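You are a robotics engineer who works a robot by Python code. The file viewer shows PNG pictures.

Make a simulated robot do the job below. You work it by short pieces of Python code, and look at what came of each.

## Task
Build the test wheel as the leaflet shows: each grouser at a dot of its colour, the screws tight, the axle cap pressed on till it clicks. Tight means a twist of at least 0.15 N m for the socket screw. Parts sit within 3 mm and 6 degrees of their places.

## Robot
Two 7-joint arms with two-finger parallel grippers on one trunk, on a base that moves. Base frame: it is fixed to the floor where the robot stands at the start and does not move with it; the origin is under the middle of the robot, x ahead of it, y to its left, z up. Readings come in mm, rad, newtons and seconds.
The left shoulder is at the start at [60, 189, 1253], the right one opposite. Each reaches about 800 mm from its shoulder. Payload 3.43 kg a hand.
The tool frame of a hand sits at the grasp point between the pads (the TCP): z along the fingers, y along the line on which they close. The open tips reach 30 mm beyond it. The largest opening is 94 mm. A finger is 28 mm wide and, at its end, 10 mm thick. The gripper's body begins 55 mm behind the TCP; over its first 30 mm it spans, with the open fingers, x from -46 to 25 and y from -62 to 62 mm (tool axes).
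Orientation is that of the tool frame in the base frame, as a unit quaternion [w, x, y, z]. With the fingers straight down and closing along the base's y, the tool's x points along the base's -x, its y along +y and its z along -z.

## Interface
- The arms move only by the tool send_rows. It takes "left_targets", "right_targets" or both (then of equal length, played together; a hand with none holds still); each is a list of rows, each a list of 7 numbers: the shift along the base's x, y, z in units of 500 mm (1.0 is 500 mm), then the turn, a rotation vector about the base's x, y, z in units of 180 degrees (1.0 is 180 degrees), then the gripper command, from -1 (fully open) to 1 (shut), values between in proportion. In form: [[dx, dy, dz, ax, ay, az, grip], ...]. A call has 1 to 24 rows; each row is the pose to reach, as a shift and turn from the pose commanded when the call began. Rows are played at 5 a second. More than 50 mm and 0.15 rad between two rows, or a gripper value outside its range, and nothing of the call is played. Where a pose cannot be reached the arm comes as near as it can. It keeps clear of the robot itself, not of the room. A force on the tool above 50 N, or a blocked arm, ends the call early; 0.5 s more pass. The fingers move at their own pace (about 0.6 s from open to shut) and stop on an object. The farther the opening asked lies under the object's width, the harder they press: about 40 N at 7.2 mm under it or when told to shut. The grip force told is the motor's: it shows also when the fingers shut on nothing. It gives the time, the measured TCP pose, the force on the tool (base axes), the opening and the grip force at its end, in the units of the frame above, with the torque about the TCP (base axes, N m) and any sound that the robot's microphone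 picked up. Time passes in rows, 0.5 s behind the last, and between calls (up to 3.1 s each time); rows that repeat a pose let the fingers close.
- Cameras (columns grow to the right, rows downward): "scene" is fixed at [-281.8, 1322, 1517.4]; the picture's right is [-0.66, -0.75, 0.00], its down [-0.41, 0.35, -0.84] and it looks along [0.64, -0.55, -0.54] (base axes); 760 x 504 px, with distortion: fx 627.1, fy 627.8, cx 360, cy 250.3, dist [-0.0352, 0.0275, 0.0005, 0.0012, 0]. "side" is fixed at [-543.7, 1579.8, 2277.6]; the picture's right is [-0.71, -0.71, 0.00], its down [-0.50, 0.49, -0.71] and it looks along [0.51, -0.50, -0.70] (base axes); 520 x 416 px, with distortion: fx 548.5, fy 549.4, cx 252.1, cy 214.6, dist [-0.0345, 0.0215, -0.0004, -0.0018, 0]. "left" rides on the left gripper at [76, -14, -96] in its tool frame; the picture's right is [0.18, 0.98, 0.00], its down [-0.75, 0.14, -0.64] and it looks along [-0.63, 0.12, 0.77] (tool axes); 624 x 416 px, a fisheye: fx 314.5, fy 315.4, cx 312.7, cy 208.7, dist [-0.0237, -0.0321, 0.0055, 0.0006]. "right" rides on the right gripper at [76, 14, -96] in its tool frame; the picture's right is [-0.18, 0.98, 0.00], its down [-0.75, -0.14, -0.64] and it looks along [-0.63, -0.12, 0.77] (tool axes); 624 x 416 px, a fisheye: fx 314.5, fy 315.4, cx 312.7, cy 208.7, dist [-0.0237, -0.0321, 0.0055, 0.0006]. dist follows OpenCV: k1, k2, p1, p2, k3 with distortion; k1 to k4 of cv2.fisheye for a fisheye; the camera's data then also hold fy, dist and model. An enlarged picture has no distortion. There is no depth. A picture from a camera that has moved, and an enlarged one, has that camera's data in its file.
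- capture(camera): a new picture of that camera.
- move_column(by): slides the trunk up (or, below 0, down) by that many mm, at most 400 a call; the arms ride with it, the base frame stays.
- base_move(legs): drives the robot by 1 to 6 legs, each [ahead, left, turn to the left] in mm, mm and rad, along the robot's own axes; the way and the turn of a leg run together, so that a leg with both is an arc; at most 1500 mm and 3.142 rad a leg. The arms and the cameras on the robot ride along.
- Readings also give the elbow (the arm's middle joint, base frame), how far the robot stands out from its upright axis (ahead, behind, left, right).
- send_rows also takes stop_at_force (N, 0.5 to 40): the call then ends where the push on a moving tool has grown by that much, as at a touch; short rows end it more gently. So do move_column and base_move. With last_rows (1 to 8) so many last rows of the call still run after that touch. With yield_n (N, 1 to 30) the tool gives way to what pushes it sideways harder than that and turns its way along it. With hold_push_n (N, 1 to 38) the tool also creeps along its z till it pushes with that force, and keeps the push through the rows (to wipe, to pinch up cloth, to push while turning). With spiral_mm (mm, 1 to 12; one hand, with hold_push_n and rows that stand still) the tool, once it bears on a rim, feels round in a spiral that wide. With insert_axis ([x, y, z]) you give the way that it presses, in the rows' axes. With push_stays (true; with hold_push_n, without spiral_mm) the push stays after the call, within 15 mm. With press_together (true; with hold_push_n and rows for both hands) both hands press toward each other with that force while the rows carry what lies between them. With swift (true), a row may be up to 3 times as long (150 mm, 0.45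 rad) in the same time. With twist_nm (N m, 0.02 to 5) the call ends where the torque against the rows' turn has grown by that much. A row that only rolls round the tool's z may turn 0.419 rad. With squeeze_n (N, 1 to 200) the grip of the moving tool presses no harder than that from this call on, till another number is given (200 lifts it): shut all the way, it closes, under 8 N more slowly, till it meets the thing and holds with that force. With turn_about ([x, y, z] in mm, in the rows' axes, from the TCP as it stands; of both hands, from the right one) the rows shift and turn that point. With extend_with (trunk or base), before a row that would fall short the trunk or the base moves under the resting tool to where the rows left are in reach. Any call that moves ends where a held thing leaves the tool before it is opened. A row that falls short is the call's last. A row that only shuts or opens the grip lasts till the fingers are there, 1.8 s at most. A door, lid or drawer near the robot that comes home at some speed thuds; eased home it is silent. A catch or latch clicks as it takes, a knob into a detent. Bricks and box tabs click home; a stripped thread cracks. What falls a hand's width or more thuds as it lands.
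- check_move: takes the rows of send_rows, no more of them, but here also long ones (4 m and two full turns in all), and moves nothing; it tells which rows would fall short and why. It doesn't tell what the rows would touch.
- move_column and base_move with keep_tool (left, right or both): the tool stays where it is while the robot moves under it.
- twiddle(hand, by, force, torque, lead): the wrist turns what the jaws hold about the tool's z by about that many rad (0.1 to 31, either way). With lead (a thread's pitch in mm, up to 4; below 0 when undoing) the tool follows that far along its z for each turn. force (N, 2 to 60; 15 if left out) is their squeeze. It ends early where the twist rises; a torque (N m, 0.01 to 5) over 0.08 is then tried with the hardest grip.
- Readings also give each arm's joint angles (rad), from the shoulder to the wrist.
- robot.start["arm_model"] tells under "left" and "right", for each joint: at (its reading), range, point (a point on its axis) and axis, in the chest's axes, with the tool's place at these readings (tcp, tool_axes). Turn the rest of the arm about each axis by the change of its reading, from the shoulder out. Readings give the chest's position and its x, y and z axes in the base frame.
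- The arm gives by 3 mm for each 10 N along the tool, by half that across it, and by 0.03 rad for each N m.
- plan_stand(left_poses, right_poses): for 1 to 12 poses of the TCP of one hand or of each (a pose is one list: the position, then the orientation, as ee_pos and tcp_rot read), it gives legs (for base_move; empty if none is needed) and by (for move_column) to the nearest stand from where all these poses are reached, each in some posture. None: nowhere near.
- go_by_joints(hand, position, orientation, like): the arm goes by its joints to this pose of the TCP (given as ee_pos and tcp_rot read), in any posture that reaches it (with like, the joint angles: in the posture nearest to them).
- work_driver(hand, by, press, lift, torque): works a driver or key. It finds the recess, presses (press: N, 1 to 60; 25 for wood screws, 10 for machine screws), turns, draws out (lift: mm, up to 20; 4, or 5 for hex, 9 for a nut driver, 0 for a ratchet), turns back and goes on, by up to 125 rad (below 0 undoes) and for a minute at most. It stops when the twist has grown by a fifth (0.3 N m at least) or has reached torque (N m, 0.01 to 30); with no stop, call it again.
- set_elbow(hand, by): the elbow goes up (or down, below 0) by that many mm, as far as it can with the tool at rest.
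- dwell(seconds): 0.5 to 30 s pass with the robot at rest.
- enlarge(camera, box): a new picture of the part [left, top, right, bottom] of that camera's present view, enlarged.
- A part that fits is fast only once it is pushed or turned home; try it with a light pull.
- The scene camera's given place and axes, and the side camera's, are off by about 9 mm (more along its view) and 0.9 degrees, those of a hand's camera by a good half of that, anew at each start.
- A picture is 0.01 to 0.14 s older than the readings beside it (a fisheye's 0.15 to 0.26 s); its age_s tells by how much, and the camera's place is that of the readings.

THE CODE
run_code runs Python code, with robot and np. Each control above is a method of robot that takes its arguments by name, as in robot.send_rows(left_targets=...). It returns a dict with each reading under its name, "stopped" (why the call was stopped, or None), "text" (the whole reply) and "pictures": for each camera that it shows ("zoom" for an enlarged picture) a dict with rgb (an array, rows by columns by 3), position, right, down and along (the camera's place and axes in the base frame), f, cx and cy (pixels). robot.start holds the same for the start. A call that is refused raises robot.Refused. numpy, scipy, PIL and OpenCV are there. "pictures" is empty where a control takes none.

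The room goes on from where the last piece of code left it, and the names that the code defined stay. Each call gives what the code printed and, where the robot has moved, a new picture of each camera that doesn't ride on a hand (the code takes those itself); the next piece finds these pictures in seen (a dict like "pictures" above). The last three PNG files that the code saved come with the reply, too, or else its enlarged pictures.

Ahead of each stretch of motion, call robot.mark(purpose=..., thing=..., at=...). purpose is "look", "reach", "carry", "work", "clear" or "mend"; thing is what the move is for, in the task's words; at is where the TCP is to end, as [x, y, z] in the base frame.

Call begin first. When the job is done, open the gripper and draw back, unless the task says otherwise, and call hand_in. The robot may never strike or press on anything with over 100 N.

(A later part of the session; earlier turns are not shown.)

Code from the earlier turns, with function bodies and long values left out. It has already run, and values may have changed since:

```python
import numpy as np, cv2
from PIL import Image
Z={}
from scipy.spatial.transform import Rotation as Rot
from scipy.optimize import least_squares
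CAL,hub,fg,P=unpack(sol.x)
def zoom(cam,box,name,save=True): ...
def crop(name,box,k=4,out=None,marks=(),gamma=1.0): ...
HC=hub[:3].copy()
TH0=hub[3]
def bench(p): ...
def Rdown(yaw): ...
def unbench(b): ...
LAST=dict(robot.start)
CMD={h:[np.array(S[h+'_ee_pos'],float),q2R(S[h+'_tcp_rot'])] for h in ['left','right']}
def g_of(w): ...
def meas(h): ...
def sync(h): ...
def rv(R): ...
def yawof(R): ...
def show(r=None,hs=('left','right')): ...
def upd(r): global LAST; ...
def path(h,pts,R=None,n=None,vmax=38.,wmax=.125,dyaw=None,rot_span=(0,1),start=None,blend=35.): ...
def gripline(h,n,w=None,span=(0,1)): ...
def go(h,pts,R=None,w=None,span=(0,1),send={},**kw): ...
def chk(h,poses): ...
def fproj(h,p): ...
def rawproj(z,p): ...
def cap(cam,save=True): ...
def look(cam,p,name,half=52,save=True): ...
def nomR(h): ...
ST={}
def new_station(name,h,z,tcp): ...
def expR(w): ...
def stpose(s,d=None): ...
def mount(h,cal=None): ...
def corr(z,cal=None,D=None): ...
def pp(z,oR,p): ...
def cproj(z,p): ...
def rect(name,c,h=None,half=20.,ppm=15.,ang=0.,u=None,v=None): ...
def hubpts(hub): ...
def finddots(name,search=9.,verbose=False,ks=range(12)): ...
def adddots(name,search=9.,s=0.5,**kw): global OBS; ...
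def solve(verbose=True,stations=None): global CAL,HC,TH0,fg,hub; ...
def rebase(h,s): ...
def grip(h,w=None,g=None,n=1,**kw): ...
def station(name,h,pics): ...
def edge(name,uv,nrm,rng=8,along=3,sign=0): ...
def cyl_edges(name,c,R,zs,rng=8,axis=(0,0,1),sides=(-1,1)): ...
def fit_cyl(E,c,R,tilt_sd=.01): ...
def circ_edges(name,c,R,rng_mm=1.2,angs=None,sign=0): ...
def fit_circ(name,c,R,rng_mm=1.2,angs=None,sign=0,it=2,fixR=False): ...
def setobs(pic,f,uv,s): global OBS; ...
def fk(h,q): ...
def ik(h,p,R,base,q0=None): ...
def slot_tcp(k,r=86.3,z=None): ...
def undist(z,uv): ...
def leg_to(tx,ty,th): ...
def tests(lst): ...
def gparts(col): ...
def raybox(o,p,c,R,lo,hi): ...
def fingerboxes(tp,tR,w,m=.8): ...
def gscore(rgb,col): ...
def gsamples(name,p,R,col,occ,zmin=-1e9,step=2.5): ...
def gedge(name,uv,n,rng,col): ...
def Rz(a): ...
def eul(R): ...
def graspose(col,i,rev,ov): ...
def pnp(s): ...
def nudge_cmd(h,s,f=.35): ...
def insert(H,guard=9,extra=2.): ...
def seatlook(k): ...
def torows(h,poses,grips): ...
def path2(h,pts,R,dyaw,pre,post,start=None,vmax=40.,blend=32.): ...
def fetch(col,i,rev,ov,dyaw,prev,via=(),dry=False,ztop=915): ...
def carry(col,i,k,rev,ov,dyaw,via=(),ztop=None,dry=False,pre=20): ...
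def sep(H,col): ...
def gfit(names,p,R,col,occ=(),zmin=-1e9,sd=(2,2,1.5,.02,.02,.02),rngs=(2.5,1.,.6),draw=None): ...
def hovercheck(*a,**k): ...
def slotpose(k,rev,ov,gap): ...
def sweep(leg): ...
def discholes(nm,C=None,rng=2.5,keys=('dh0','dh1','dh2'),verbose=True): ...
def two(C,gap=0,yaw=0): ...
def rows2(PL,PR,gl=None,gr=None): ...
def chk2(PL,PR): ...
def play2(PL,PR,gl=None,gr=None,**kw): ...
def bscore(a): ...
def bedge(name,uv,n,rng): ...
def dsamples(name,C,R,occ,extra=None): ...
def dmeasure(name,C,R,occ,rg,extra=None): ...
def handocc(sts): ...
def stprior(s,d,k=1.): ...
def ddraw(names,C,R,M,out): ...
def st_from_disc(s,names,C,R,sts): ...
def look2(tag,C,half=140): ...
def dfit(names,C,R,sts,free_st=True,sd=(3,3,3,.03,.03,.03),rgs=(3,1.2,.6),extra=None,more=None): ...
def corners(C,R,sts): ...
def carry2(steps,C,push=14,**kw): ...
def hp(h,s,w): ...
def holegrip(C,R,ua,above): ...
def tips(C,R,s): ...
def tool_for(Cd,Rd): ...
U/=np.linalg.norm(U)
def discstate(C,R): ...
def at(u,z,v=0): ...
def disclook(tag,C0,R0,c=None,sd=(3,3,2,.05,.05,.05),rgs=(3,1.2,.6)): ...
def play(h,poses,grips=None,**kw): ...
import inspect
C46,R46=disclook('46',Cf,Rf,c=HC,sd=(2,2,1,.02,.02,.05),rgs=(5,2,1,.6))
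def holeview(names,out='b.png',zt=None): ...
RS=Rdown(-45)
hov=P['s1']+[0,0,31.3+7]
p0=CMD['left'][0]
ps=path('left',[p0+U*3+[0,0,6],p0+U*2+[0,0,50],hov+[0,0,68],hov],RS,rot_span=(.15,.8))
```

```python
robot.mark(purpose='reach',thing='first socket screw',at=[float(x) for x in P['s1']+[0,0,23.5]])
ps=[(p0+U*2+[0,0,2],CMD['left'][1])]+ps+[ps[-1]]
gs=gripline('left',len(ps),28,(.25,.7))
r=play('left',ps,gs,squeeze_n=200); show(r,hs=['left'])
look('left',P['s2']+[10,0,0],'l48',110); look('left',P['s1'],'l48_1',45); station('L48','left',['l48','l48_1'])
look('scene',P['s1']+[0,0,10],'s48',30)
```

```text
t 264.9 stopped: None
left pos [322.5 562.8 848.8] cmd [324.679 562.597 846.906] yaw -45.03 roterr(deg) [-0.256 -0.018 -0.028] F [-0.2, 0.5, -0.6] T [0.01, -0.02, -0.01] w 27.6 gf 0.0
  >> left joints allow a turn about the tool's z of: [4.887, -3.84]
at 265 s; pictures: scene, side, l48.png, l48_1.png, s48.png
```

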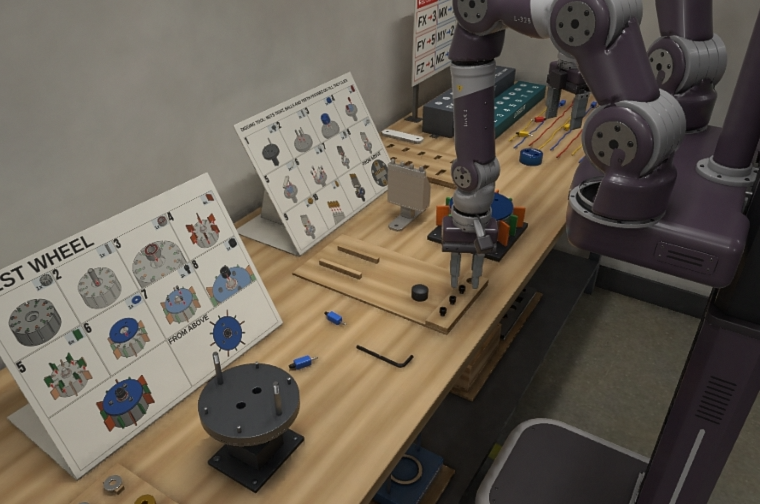

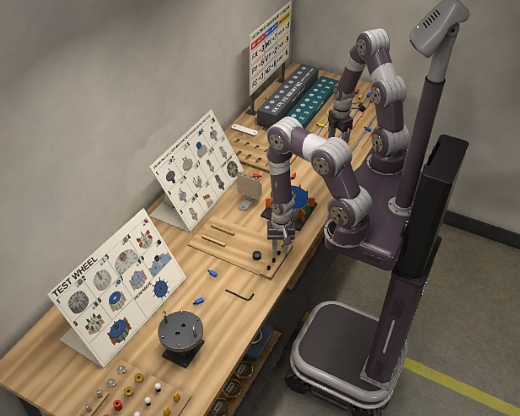

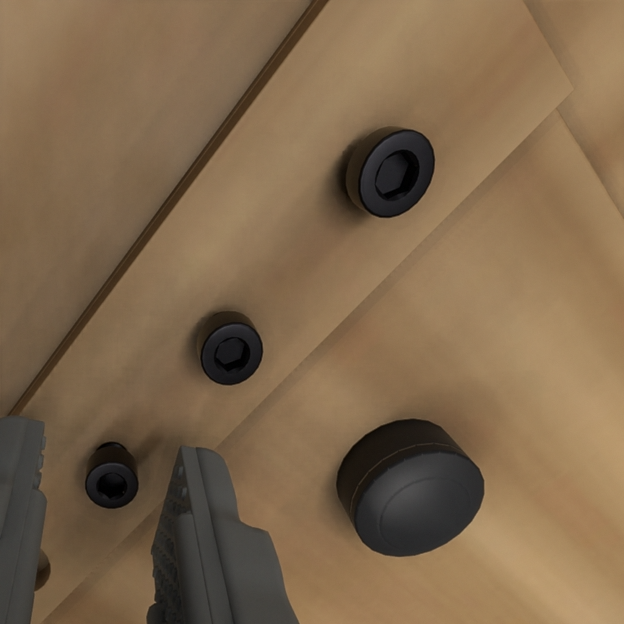

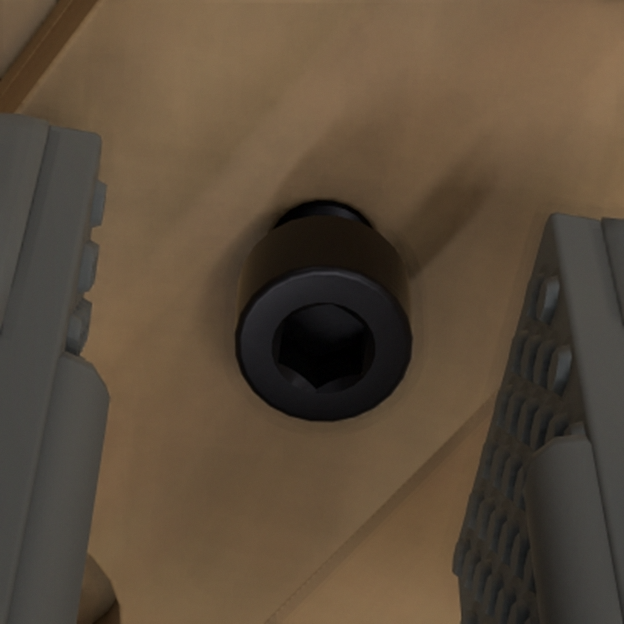

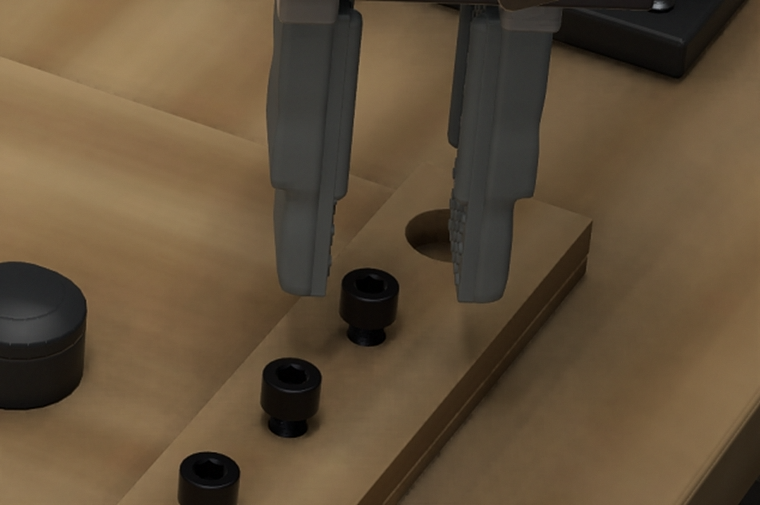

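```python
def sil(name,c,ax,R,z0,z1,step=10,parts='tbs'):
    """silhouette samples of a cylinder (axis ax through c, from z0 to z1 along it): local points and their tangents"""
    o,_=corr(Z[name]); ax=np.array(ax,float); ax/=np.linalg.norm(ax)
    v=c-o; h=v@ax; v=v-ax*h; D=np.linalg.norm(v); v/=D; n=np.cross(ax,v); out=[]
    a0=np.degrees(np.arccos(-min(R/D,1)))
    if 't' in parts:
        for a in np.arange(-a0+4,a0-3,step):
            e=np.cos(np.radians(a))*v+np.sin(np.radians(a))*n; out.append((R*e+ax*z1,np.cross(ax,e),'t'))
    if 'b' in parts:
        for a in np.arange(a0+4,360-a0-3,step):
            e=np.cos(np.radians(a))*v+np.sin(np.radians(a))*n; out.append((R*e+ax*z0,np.cross(ax,e),'b'))
    if 's' in parts and D>R:
        for sg in(-1,1):
            e=np.cos(np.radians(a0))*v+sg*np.sin(np.radians(a0))*n
            for zz in np.linspace(z0+.8,z1-.8,7): out.append((R*e+ax*zz,ax,'s'))
    return out
for k in('s2','s3'):
    look('left',P[k],'l48_'+k[1],45,save=False); Z['l48_'+k[1]]['st']='L48'
def headfit(nm,c,R=6.5,dz=-.5):
    c=np.array(c,float)+[0,0,dz]; o,_=corr(Z[nm]); a=np.degrees(np.arctan2(c[1]-o[1],c[0]-o[0]))
    cc,RR,e,E=fit_circ(nm,c,R,2.5,angs=a+np.arange(-95,96,5),it=3); return cc-[0,0,dz],RR,e,E
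for k in('s1','s2','s3'):
    c,R,e,E=headfit('l48_'+k[1],P[k]); print(k,(c-P[k]).round(2),'R %.3f e %.3f'%(R,e))
    c,R,e,E=headfit('s47',P[k]); print('   scene',(c-P[k]).round(2),'R %.3f e %.3f'%(R,e))
```

```text
s1 [0.67 0.34 0.  ] R 5.955 e 0.280
   scene [ 2.23 -0.64  0.  ] R 6.405 e 0.023
s2 [ 0.62 -0.6   0.  ] R 6.313 e 0.291
   scene [ 2.21 -0.62  0.  ] R 6.415 e 0.025
s3 [ 2.63 -0.46  0.  ] R 6.548 e 0.015
   scene [ 2.02 -0.54  0.  ] R 6.408 e 0.019
at 265 s; pictures: 623_zoom.png, 625_zoom.png
```

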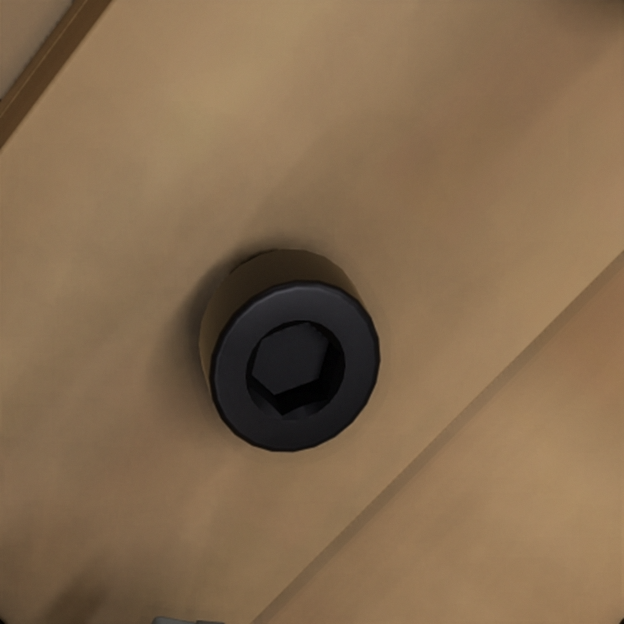

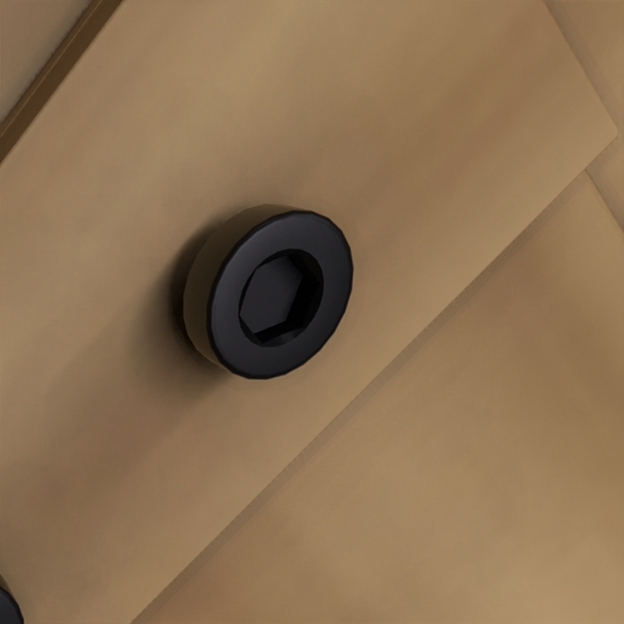

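```python
def silmeas(nm,c,ax,R,z0,z1,rg,parts='tbs',step=8,sign=0,keep=None,gmin=1.0):
    H,W=Z[nm]['rgb'].shape[:2]; Q=[];E=[];N=[]
    for q,t,k in sil(nm,c,ax,R,z0,z1,step,parts):
        if keep and not keep(c+q,k): continue
        uv=cproj(nm,c+q); tv=cproj(nm,c+q+.1*t)-uv; n=np.array([tv[1],-tv[0]]); n/=np.linalg.norm(n)
        if n@(uv-cproj(nm,c+np.array(ax)*(z0+z1)/2))<0: n=-n
        if not(8<uv[0]<W-8 and 8<uv[1]<H-8): continue
        ppm=Z[nm]['f']/np.linalg.norm(c+q-corr(Z[nm])[0])
        p,g=edge(nm,uv,n,max(2.,rg*ppm),1,sign)
        if g>gmin: Q.append(q);E.append(p);N.append(n)
    return np.array(Q),np.array(E),np.array(N)
def heads_fit(pics,keys,st,rgs=(2.5,1.,.5),free=True,Rh=6.45):
    """pics: list of (picture, key). screw heads and one hand station together"""
    x=np.concatenate([ST[st]['d'],np.zeros(2*len(keys)+1)]); P0={k:P[k].copy() for k in keys}
    cs=lambda x:{k:P0[k]+[x[6+2*i],x[7+2*i],x[-1]] for i,k in enumerate(keys)}
    for rg in rgs:
        c=cs(x); M=[(nm,k,silmeas(nm,c[k],[0,0,1.],Rh,-7.7,-.35,rg,'ts' if nm[0]=='l' else 'ts',sign=1)) for nm,k in pics]; M=[m for m in M if len(m[2][0])]
        def f(x):
            c=cs(x)
            return np.concatenate([((pp(Z[nm],corr(Z[nm],None,{st:x[:6]}),c[k]+Q)-E)*N).sum(1)/(.8 if nm[0]=='l' else .5) for nm,k,(Q,E,N) in M]+[stprior(st,x[:6]),x[6:]/(3. if free else .05)])
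        o=least_squares(f,x,loss='cauchy',x_scale='jac'); x=o.x; ST[st]['d']=x[:6].copy()
    print('med %.2f'%np.median(np.abs(o.fun)),x.round(2),'sd',np.sqrt(np.diag(np.linalg.inv(o.jac.T@o.jac))).round(2))
    return cs(x),M
def drawM(items,out='a.png',gamma=.6):
    ims={}
    for nm,pts,E in items:
        if nm not in ims: ims[nm]=np.ascontiguousarray((255*(Z[nm]['rgb']/255.)**gamma).astype(np.uint8))
        for p in E: cv2.circle(ims[nm],(int(round(p[0])),int(round(p[1]))),1,(255,255,0),-1)
        for p in cproj(nm,pts): cv2.circle(ims[nm],(int(round(p[0])),int(round(p[1]))),1,(0,255,255),-1)
    H=max(i.shape[0] for i in ims.values())
    Image.fromarray(np.hstack([np.pad(i,((0,H-i.shape[0]),(0,0),(0,0))) for i in ims.values()])).save(out)
keys=['s1','s2','s3']
for k in keys: P[k]=P[k]+[2.1,-.6,0]
cs,M=heads_fit([('l48_'+k[1],k) for k in keys]+[('s47',k) for k in keys],keys,'L48')
drawM([(nm,cs[k]+m[0],m[1]) for nm,k,m in M if nm!='l48_2'])
tp,tR=stpose('L48'); print({k:v.round(2) for k,v in cs.items()}); print('in tool',tR.T@(cs['s1']-tp),'true-cmd',tp-CMD['left'][0],np.degrees(rv(tR@RS.T)))
```

```text
med 0.24 [-0.38  0.12 -1.35 -0.11 -0.27 -1.92  0.19 -0.11  0.15 -0.08 -0.04  0.02 -0.25] sd [0.42 0.54 0.46 1.74 1.56 0.91 0.46 0.58 0.45 0.55 0.45 0.53 0.53]
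{'s1': array([326.97, 561.88, 808.36]), 's2': array([315.6 , 600.3 , 808.36]), 's3': array([304.26, 638.76, 808.36])}
in tool [-4.011  2.81  39.102] true-cmd [-2.554  0.325  0.545] [-0.262 -0.033 -0.139]
at 265 s; pictures: none, as the robot has not moved
```

```python
for k in keys: P[k]=cs[k]
rebase('left','L48')
tg=P['s1']+[0,0,23.2]
ps=path('left',[np.array([tg[0],tg[1],tg[2]+9]),tg],RS,n=4,blend=4); ps+= [ps[-1]]
r=play('left',ps,gripline('left',len(ps),22,(.3,1))); show(r,hs=['left'])
def headlook(tag,keys,free=False):
    nms=[]
    for k in keys: look('left',P[k],'l%s_%s'%(tag,k[1]),45,save=False); nms.append('l%s_%s'%(tag,k[1]))
    station('L'+tag,'left',nms); ST['L'+tag]['d'][:3]=.5*(CMD['left'][0]-ST['L'+tag]['p'])
    cs,M=heads_fit(list(zip(nms,keys)),keys,'L'+tag,rgs=(2.5,1.5,.8,.4),free=free)
    drawM([(nm,cs[k]+m[0],m[1]) for nm,k,m in M[:2]])
    tp,tR=stpose('L'+tag); print('in tool',tR.T@(cs[keys[0]]-tp),'true-cmd',tp-CMD['left'][0],np.degrees(rv(tR@CMD['left'][1].T)))
    return tp,tR
tp,tR=headlook('49',keys)
look('scene',P['s1']+[0,0,5],'s49',22)
```

```text
t 266.7 stopped: None
left pos [325.4 562.5 832.1] cmd [326.969 561.882 831.557] yaw -45.18 roterr(deg) [-0.168  0.194 -0.178] F [-0.3, 0.0, 0.1] T [0.0, -0.02, 0.0] w 22.6 gf 0.1
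  >> left joints allow a turn about the tool's z of: [2.094, -6.283]
med 0.38 [ 2.09 -0.71 -0.4  -0.53  0.6   0.18  0.01 -0.   -0.02  0.01  0.   -0.01  0.  ] sd [0.08 0.07 0.11 1.81 1.75 1.05 0.05 0.05 0.04 0.04 0.05 0.05 0.05]
in tool [ 0.419 -0.175 23.348] true-cmd [ 0.525 -0.094  0.148] [-0.198  0.228 -0.168]
at 267 s; pictures: scene, side, a.png, s49.png
```

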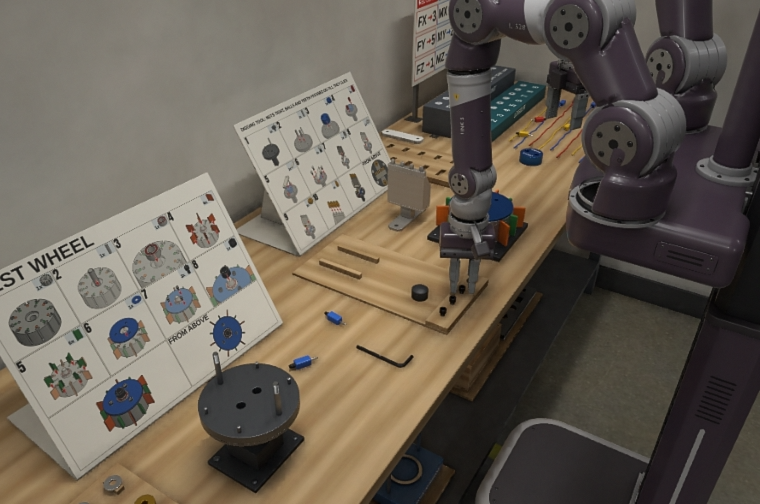

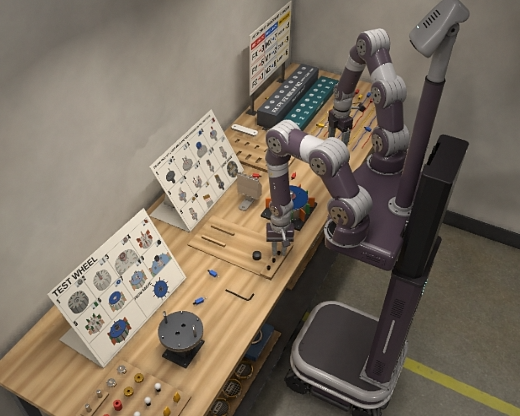

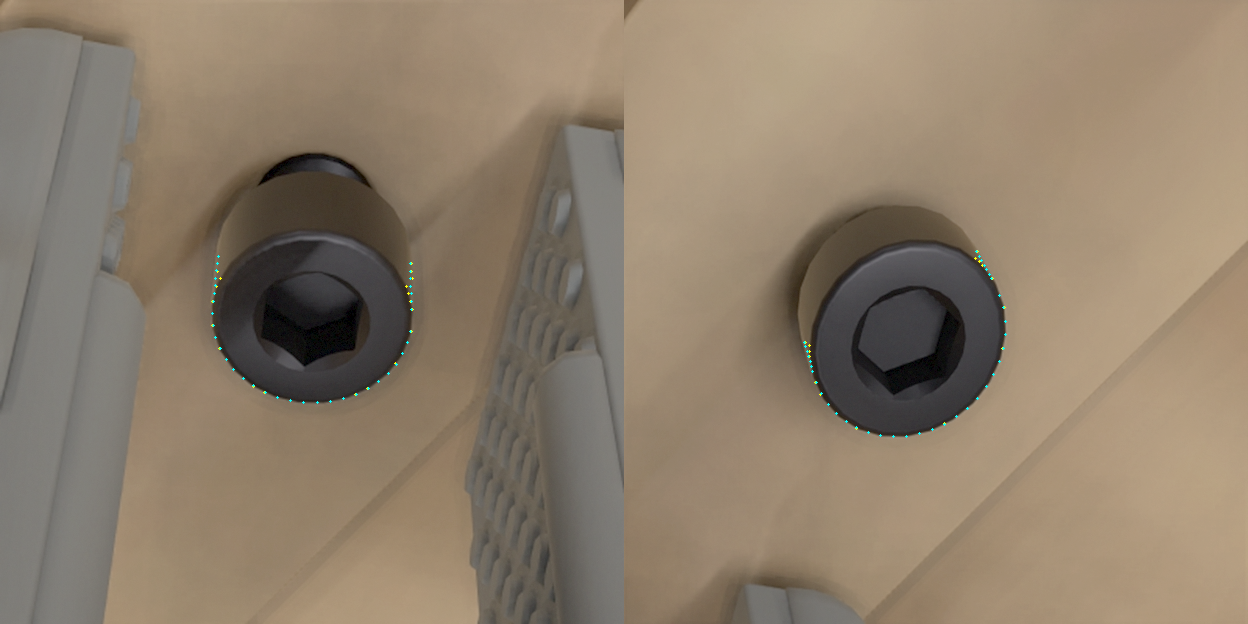

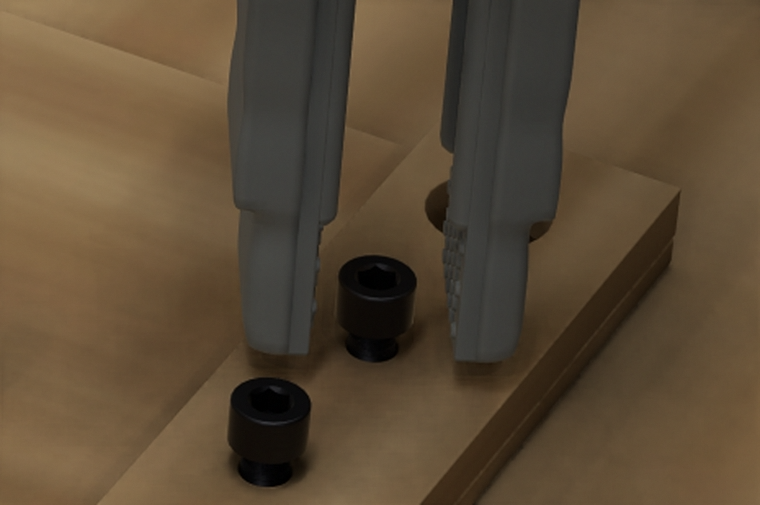

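```python
rebase('left','L49')
r=grip('left',w=7.5); show(r,hs=['left'])
look('left',P['s1'],'l50',45); look('scene',P['s1']+[0,0,5],'s50',22)
```

```text
t 267.3 stopped: None
left pos [325.4 562.5 831.9] cmd [327.494 561.788 831.705] yaw -45.18 roterr(deg) [ 0.454 -0.21  -0.011] F [-0.1, 0.0, 1.3] T [0.01, -0.02, 0.01] w 11.7 gf 20.4
  >> left joints allow a turn about the tool's z of: [2.094, -6.283]
at 267 s; pictures: scene, side, l50.png, s50.png
```

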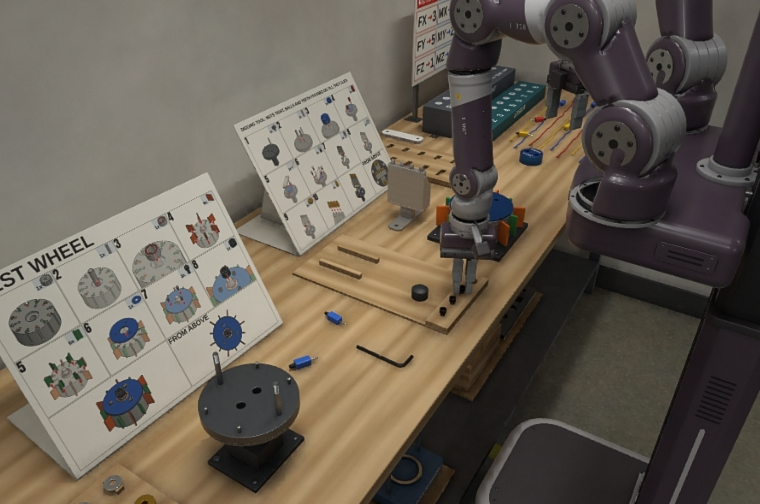

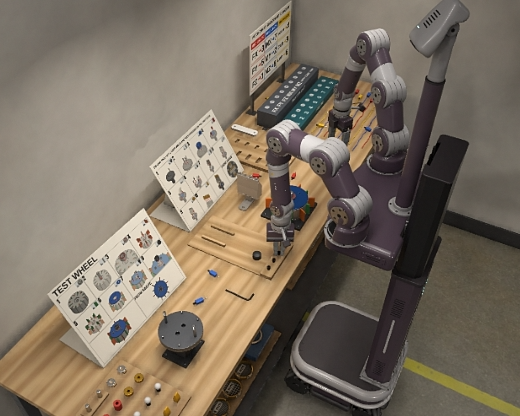

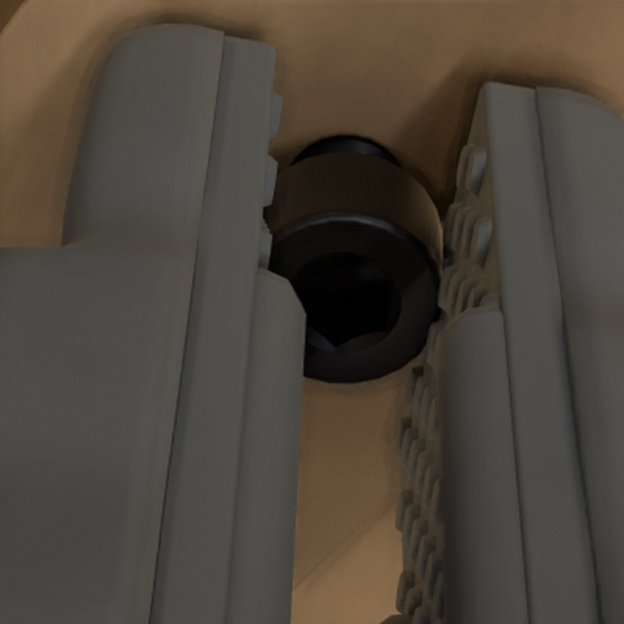

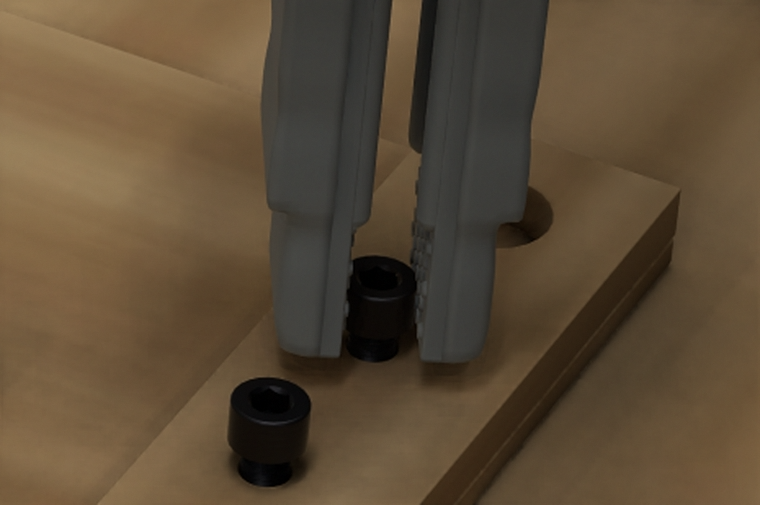

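```python
def carry_screw(i,R,tipz=47.4,over=3.5):
    p0=CMD['left'][0]; hov=P['hole%d'%i]+[0,0,5+over+tipz]; hov[:2]-= (R@np.array([.4,0,0]))[:2]
    top=max(hov[2]+24,925 if i==1 else 945)
    first=[(p0+[0,0,4],CMD['left'][1]),(p0+[0,0,14],CMD['left'][1])]
    d=hov-p0; d[2]=0; d/=np.linalg.norm(d)
    ps=first+path('left',[np.array([*(p0+d*8)[:2],top-22]),np.array([*(p0+d*70)[:2],top]),np.array([hov[0],hov[1],top]),hov],R,start=first[-1],rot_span=(.1,.8),blend=28)
    return ps+[ps[-1]],hov
ps,hov=carry_screw(1,RS); print(len(ps),chk('left',ps))
for p,R in ps: print(bench(p).round(0),round(p[2]-47.4-HC[2]),round(np.linalg.norm((p-HC)[:2])))
robot.mark(purpose='carry',thing='first socket screw',at=[float(x) for x in hov-[0,0,9]])
r=play('left',ps); show(r,hs=['left'])
tp,tR=meas('left')
look('left',HC+[0,0,5],'l51',150); look('left',tp+tR@[0,0,42],'l51_s',45); station('L51','left',['l51','l51_s']); look('scene',P['hole1']+[0,0,15],'s51',20)
```

```text
13 every row is in reach
[473. 446. 836.] -60 252
[473. 446. 846.] -50 252
[473. 445. 855.] -41 250
[474. 443. 876.] -20 248
[477. 429. 906.] 10 234
[485. 397. 922.] 26 200
[494. 361. 928.] 32 164
[503. 325. 929.] 32 127
[512. 289. 929.] 32 90
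[520. 257. 927.] 31 57
[524. 242. 914.] 18 42
[524. 241. 905.] 8 41
[524. 241. 905.] 8 41
t 270.1 stopped: None
left pos [432.9 381.1 905.8] cmd [435.203 378.87  904.667] yaw -44.92 roterr(deg) [0.256 0.018 0.078] F [0.1, 0.1, 0.6] T [-0.02, 0.0, -0.02] w 11.7 gf 20.4
  >> left joints allow a turn about the tool's z of: [2.618, -3.316]
at 270 s; pictures: scene, side, l51.png, l51_s.png, s51.png
```

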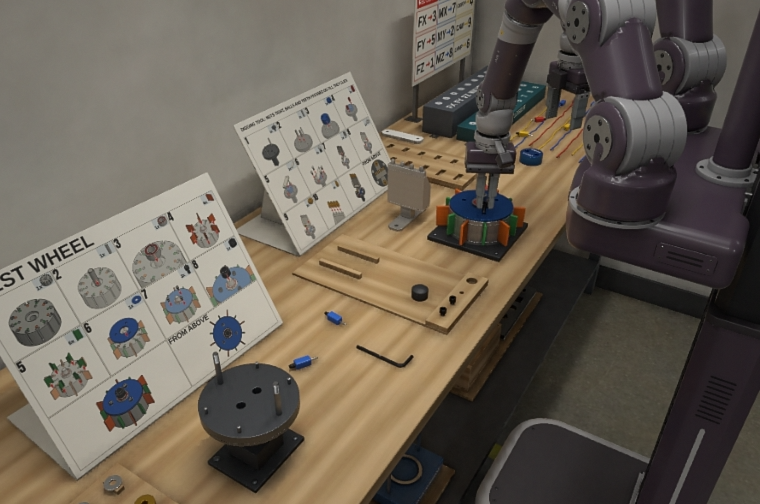

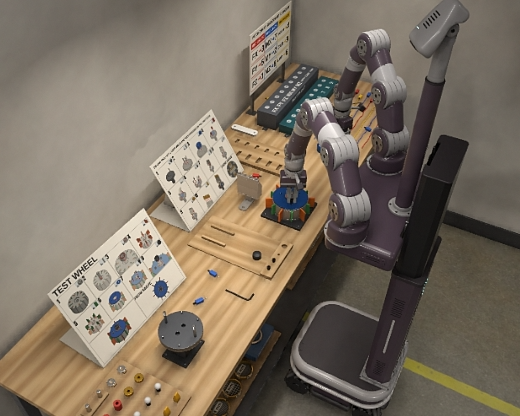

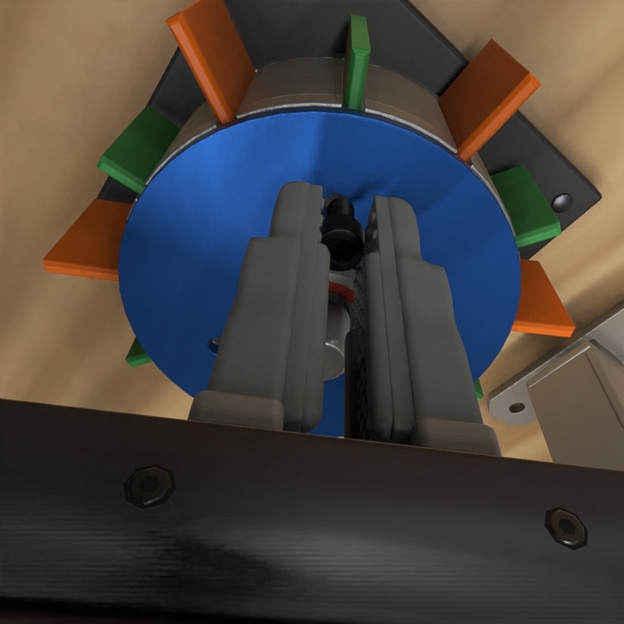

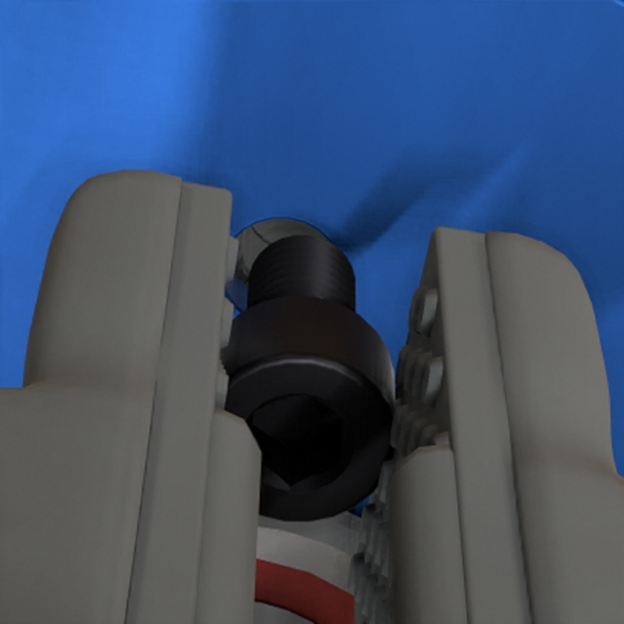

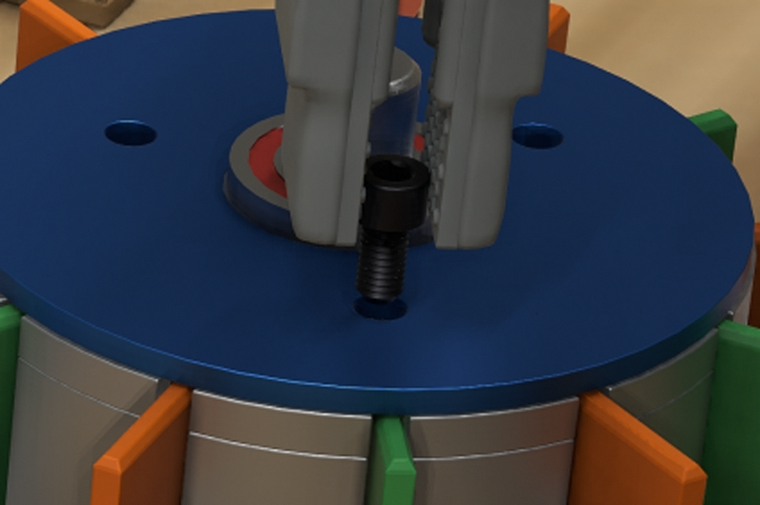

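```python
crop('s51',(320,130,470,340),4,'a.png',gamma=.5)
crop('l51_s',(200,190,420,540),2,'b.png',gamma=.5)
```

```text
at 270 s; pictures: a.png, b.png
```

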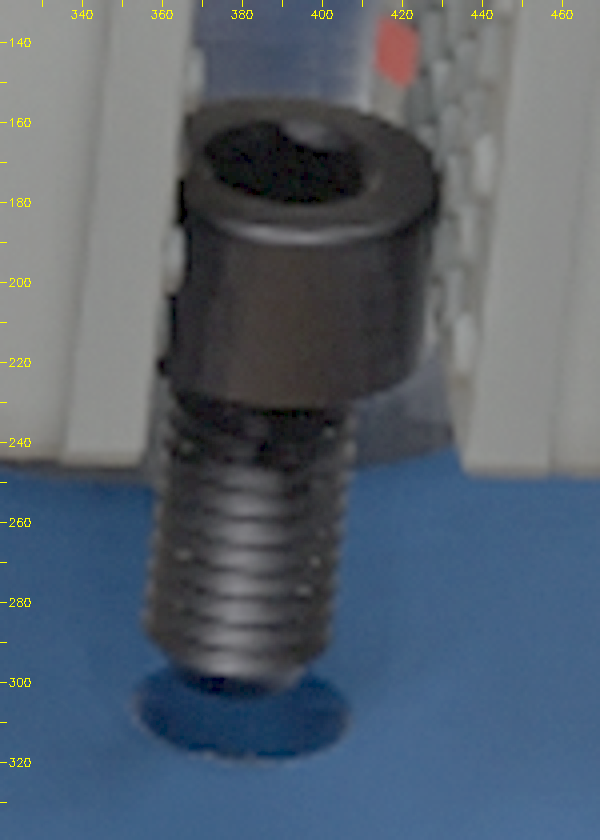

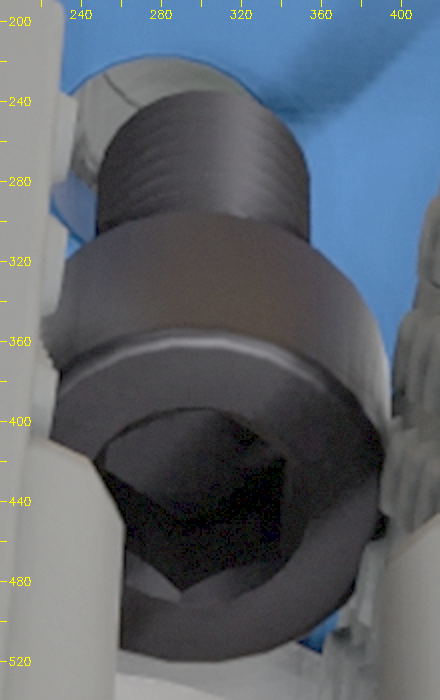

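```python
DC=np.array([HC[0]-.1,HC[1]-.2,HC[2]+5]); DR=Rz(TH0+30+1.0)
```

```text
at 270 s; pictures: none, as the robot has not moved
```

```python
SL=[24.]
def screwfit(st,dpics,spics,hole,x0=None,rgs=(2.5,1.2,.6,.4),fixL=False,shank=True,draw=True,dsd=(.3,.3,.05,.004),zmin=None):
    """hand station, disc (x,y,z,yaw), screw in the tool (top centre, lean), screw length"""
    global DC,DR
    x=np.concatenate([ST[st]['d'],np.zeros(4),[.4,0,23.3,0,0] if x0 is None else x0,[SL[0]]]); s0=x[10:].copy()
    def un(x):
        tp,tR=stpose(st,x[:6]); ax=tR@np.array([-x[13],-x[14],-1.]); ax/=np.linalg.norm(ax)
        return DC+x[6:9],Rot.from_rotvec([0,0,x[9]]).as_matrix()@DR,tp+tR@x[10:13],ax
    w=LAST['left_width']
    for rg in rgs:
        C,R,c,ax=un(x); tp,tR=stpose(st); L=x[15]
        fb=fingerboxes(tp,tR,max(w,13.2),.8)
        def scr(o,q):
            d=q-o
            for z0,z1,r in[(-8.5,.5,7.2),(-L-.5,-8,4.7)]:
                for zz in np.linspace(z0,z1,12):
                    a=c+ax*zz; t=((a-o)@ax)/(d@ax)
                    if 0<t<1 and np.linalg.norm(o+t*d-a)<r: return True
            return False
        def axl(o,q):
            d=q-o
            for zz,r in[(9.8,22),(7,22),(15,12),(20,12),(25,12),(29.5,12)]:
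                t=(HC[2]+zz-o[2])/d[2]
                if 0<t<1 and np.linalg.norm((o+t*d-P['bring'])[:2])<r: return True
            return np.linalg.norm((q-HC)[:2])<25 or any(np.linalg.norm((o+d*(HC[2]+zz-o[2])/d[2]-P['hole%d'%j])[:2])<7.5 for j in DONE for zz in(5,8,11,14))
        MD={nm:dmeasure(nm,C,R,fb,rg,lambda o,q:scr(o,q) or axl(o,q)) for nm in dpics}; MD={k:v for k,v in MD.items() if v}
        MS=[]
        for nm in spics:
            o=corr(Z[nm])[0]
            vis=lambda q:not any(raybox(o,q,*b) for b in fb)
            def under(q):
                d=q-o; t=((c-8*ax-o)@ax)/(d@ax); return np.linalg.norm(o+t*d-(c-8*ax))<7.0
            m=silmeas(nm,c,ax,6.45,-7.7,-.35,min(rg,1.),'t',6,1,lambda q,k:vis(q))
            if len(m[0]): MS.append((nm,m[0]@np.eye(3),m[1],m[2],m[0]@ax,0))
            if shank:
                ok=lambda q,k:vis(q) and not under(q) and q[2]>(HC[2]+5.5 if zmin is None else zmin)
                m=silmeas(nm,c,ax,3.95,-L+1.,-9,min(rg,1.2),'s',8,1,ok)
                if len(m[0]): MS.append((nm,m[0],m[1],m[2],m[0]@ax,0))
                m=silmeas(nm,c,ax,*((3.95,-L+.9) if nm[0]=='l' else (3.1,-L)),-9,min(rg,1.5),'b',8,1,ok)
                if len(m[0]): MS.append((nm,m[0],m[1],m[2],m[0]@ax,1))
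        ax0=ax.copy()
        def spts(x,Q,h,fl):
            C,R,c,ax=un(x); return c+(Q-h[:,None]*ax0)@Rot.from_rotvec(np.cross(ax0,ax)).as_matrix().T+(h-fl*(x[15]-L))[:,None]*ax
        def f(x):
            C,R,c,ax=un(x); D={st:x[:6]}
            r=[((pp(Z[nm],corr(Z[nm],None,D),C+Q@R.T)-E)*N).sum(1)/.7 for nm,(Q,E,N) in MD.items()]
            r+=[((pp(Z[nm],corr(Z[nm],None,D),spts(x,Q,h,fl))-E)*N).sum(1)/(1.2 if nm[0]=='l' else .8) for nm,Q,E,N,h,fl in MS]
            return np.concatenate(r+[stprior(st,x[:6],1.3),x[6:10]/np.array(dsd),(x[10:]-s0)/[1,.4,1,.02,.01,.01 if fixL else 2]])
        o=least_squares(f,x,loss='cauchy',x_scale='jac'); x=o.x; ST[st]['d']=x[:6].copy()
    C,R,c,ax=un(x); tip=c-ax*x[15]; tp,tR=stpose(st)
    hd=C+R@np.array([41*np.cos(np.radians(120*hole)),41*np.sin(np.radians(120*hole)),0])
    print('med %.2f'%np.median(np.abs(o.fun)),{k:len(v[0]) for k,v in MD.items()},[(m[0],len(m[1])) for m in MS]); print('station',x[:6].round(2),'disc',x[6:10].round(3),'screw in tool',x[10:13].round(2),'lean deg',np.degrees(x[13:15]).round(2),'L %.2f'%x[15])
    print('sd',np.sqrt(np.diag(np.linalg.inv(o.jac.T@o.jac))).round(3))
    print('tip - disc hole',(tip-hd).round(2),' tip - hub hole',(tip-P['hole%d'%hole]).round(2),'top - hub hole',(c-P['hole%d'%hole]).round(2),'axis',np.degrees(ax[:2]).round(2),'true-cmd',(tp-CMD['left'][0]).round(2),np.degrees(rv(tR@CMD['left'][1].T)).round(2))
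    if draw:
        it=[(nm,spts(x,Q,h,fl),E) for nm,Q,E,N,h,fl in MS]+[(nm,C+Q@R.T,E) for nm,(Q,E,N) in MD.items() if nm in spics]
        drawM(it,'a.png',.5)
    return dict(x=x,C=C,R=R,c=c,ax=ax,tip=tip,hd=hd)
DONE=[]
F=screwfit('L51',['l51','l51_s','s51'],['l51_s','s51'],1)
```

```text
med 0.37 {'l51': 48, 's51': 56} [('l51_s', 20), ('l51_s', 4), ('l51_s', 20), ('s51', 22), ('s51', 12), ('s51', 12)]
station [ -0.4   -0.31  -1.62 -10.3  -15.97  -2.55] disc [ 1.164 -1.625 -1.5    0.   ] screw in tool [-0.02  0.05 23.42] lean deg [-0.09  0.17] L 23.19
sd [0.411 0.529 0.438 3.175 3.739 2.167 0.368 0.523 0.338 0.004 0.293 0.072 0.39  0.008 0.003 0.142]
tip - disc hole [-2.17  3.79  5.3 ]  tip - hub hole [-1.57  1.41  8.8 ] top - hub hole [-2.    1.52 31.99] axis [-1.08  0.28] true-cmd [-2.7   1.92 -0.49] [-0.34 -0.9  -0.07]
at 270 s; pictures: a.png
```

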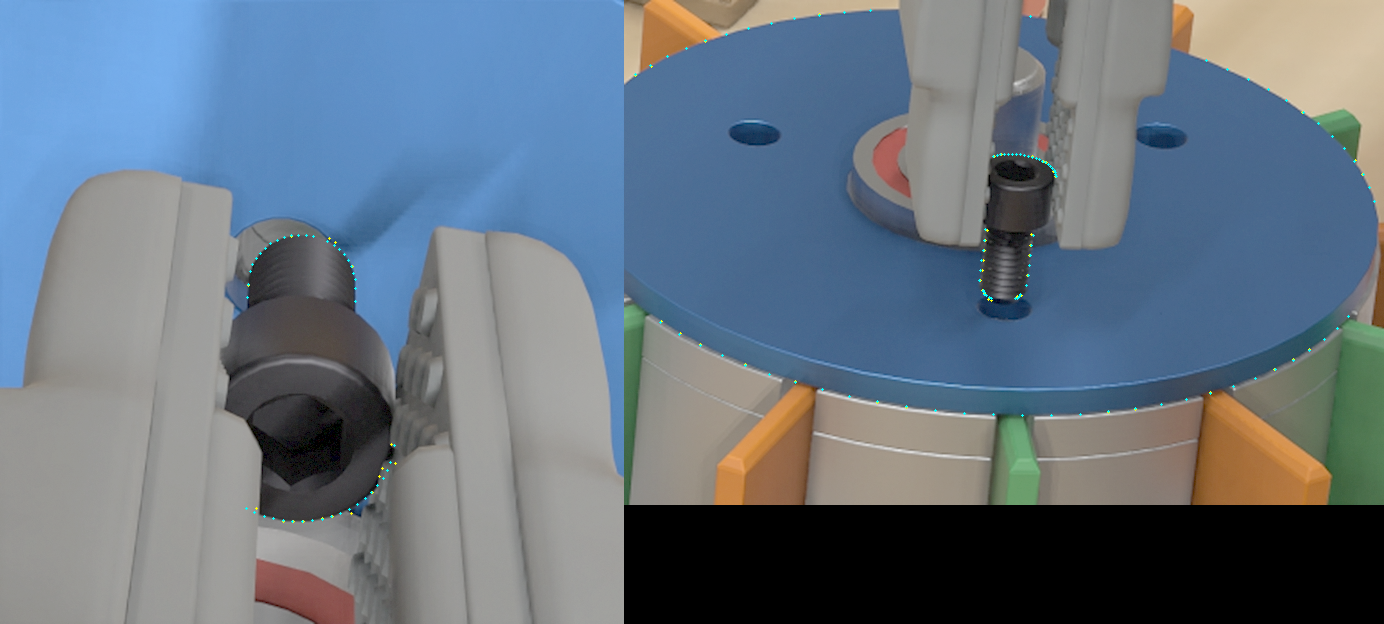

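```python
src=inspect.getsource(screwfit)
rob=lambda r:np.sign(r)*np.sqrt(np.log1p(r*r))
src=src.replace("return np.concatenate(r+[stprior(st,x[:6],1.3)","r+=[((pp(Z[nm],corr(Z[nm],None,D),C+Q@R.T)-E)*N).sum(1)/(1.2 if nm[0]=='l' else .7) for nm,(Q,E,N) in MH.items()]\n            return np.concatenate([rob(np.concatenate(r))*.6]+[stprior(st,x[:6],1.3)")
src=src.replace("o=least_squares(f,x,loss='cauchy',x_scale='jac')","o=least_squares(f,x,x_scale='jac')")
src=src.replace("        MS=[]\n","""        MS=[]; MH={}
        for nm in spics:
            o=corr(Z[nm])[0]; hl=np.array([41*np.cos(np.radians(120*hole)),41*np.sin(np.radians(120*hole)),0]); v=R.T@(o-C)-hl; a0=np.arctan2(v[1],v[0]); m=[]
            for a in a0+np.radians(np.arange(-84,85,6)):
                e=np.array([np.cos(a),np.sin(a),0]); q=hl+HR*e; wq=C+R@q
                if any(raybox(o,wq,*b) for b in fb) or scr(o,wq): continue
                uv=cproj(nm,wq); t=cproj(nm,wq+R@np.array([-e[1],e[0],0])*.1)-uv; n=np.array([t[1],-t[0]])/np.linalg.norm(t)
                if n@(cproj(nm,wq+R@e)-uv)<0: n=-n
                p,g=edge(nm,uv,n,max(2.,min(rg,1.5)*Z[nm]['f']/np.linalg.norm(wq-o)*(1 if nm[0]=='l' else .5)),1,0)
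                if g>1: m.append((q,p,n))
            if m: MH[nm]=[np.array(a) for a in zip(*m)]
""")
src=src.replace("for nm,(Q,E,N) in MD.items() if nm in spics]","for nm,(Q,E,N) in MD.items() if nm in spics]+[(nm,C+Q@R.T,E) for nm,(Q,E,N) in MH.items()]")
HR=4.55
SRC_screwfit=src; exec(src)
ST['L51']['d']=np.array([0.8,-1.5,0,0,0,0.]); SL[0]=23.5
F=screwfit('L51',['l51','l51_s','s51'],['l51_s','s51'],1,x0=[0.2,0,23.35,0,0])
```

```text
med 0.30 {'l51': 53, 'l51_s': 2, 's51': 57} [('l51_s', 21), ('l51_s', 4), ('l51_s', 20), ('s51', 16), ('s51', 10), ('s51', 17)]
station [-0.25  0.69  0.9   0.03  1.01 -1.25] disc [-0.375  0.534 -0.046  0.004] screw in tool [ 0.68 -0.01 22.45] lean deg [-0.73  0.14] L 23.20
sd [0.117 0.14  0.186 1.409 1.436 1.418 0.078 0.095 0.048 0.002 0.203 0.079 0.252 0.008 0.004 0.16 ]
tip - disc hole [-1.51  3.5   7.33]  tip - hub hole [-2.57  3.15 12.28] top - hub hole [-2.79  3.22 35.48] axis [-0.54  0.16] true-cmd [-2.55  2.92  2.03] [0.26 0.08 0.01]
at 270 s; pictures: a.png
```

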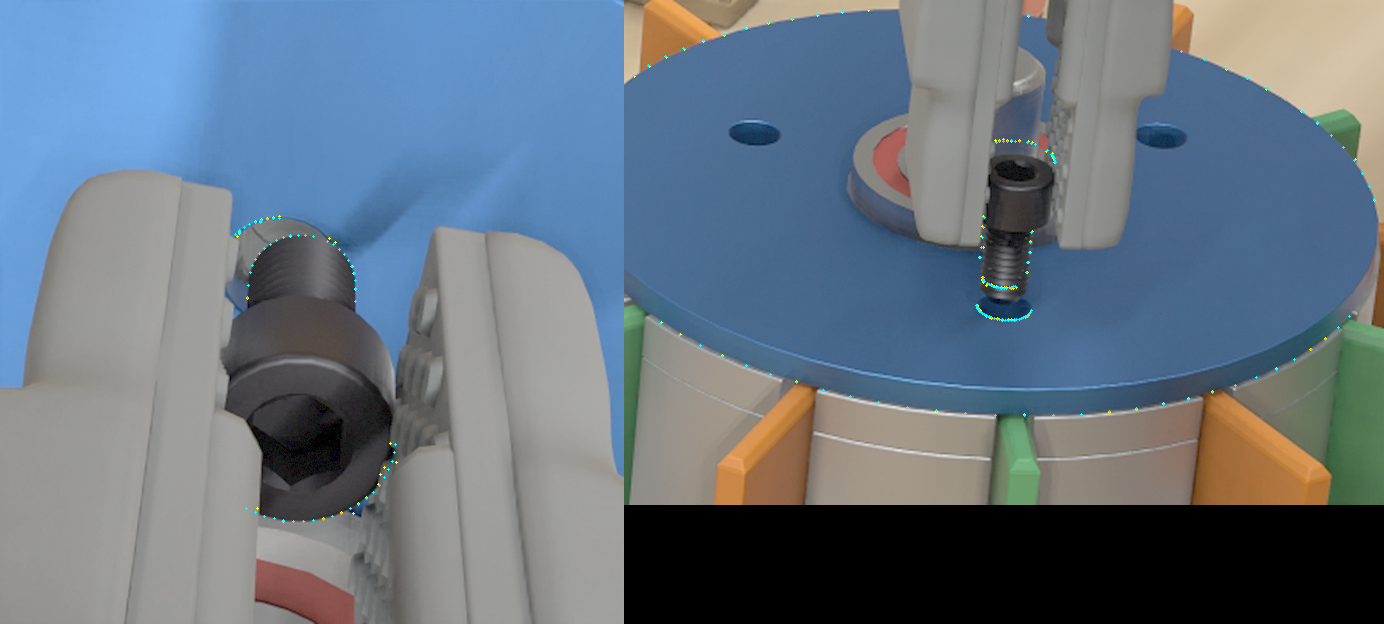

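```python
z=robot.capture(camera='left'); print({k:v for k,v in z.items() if k not in('pictures',)}); print({k:v for k,v in z['pictures']['left'].items() if k!='rgb'})
print(Z['l51']['position'],Z['l51_s']['position'],Z['l51'].get('age_s'))
tp,tR=meas('left')
look('left',HC+[0,0,5],'l52',150); look('left',tp+tR@[0,0,42],'l52_s',45); look('scene',P['hole1']+[0,0,15],'s52',20)
print(Z['l52']['position'])
```

```text
{'stopped': None, 'text': 'taken', 'taken': ''}
{'position': array([ 368.3,  424.1, 1000.8]), 'right': array([0.566, 0.825, 0.002]), 'down': array([ 0.633, -0.436,  0.64 ]), 'along': array([ 0.529, -0.361, -0.768]), 'f': 314.5, 'cx': 312.7, 'cy': 208.7, 'fy': 315.4, 'dist': array([-0.024, -0.032,  0.005,  0.001]), 'model': 'fisheye', 'age_s': 0.186}
[ 368.3  424.1 1000.8] [ 368.3  424.1 1000.8] 0.186
[ 368.3  424.1 1000.8]
at 270 s; pictures: l52.png, l52_s.png, s52.png
```

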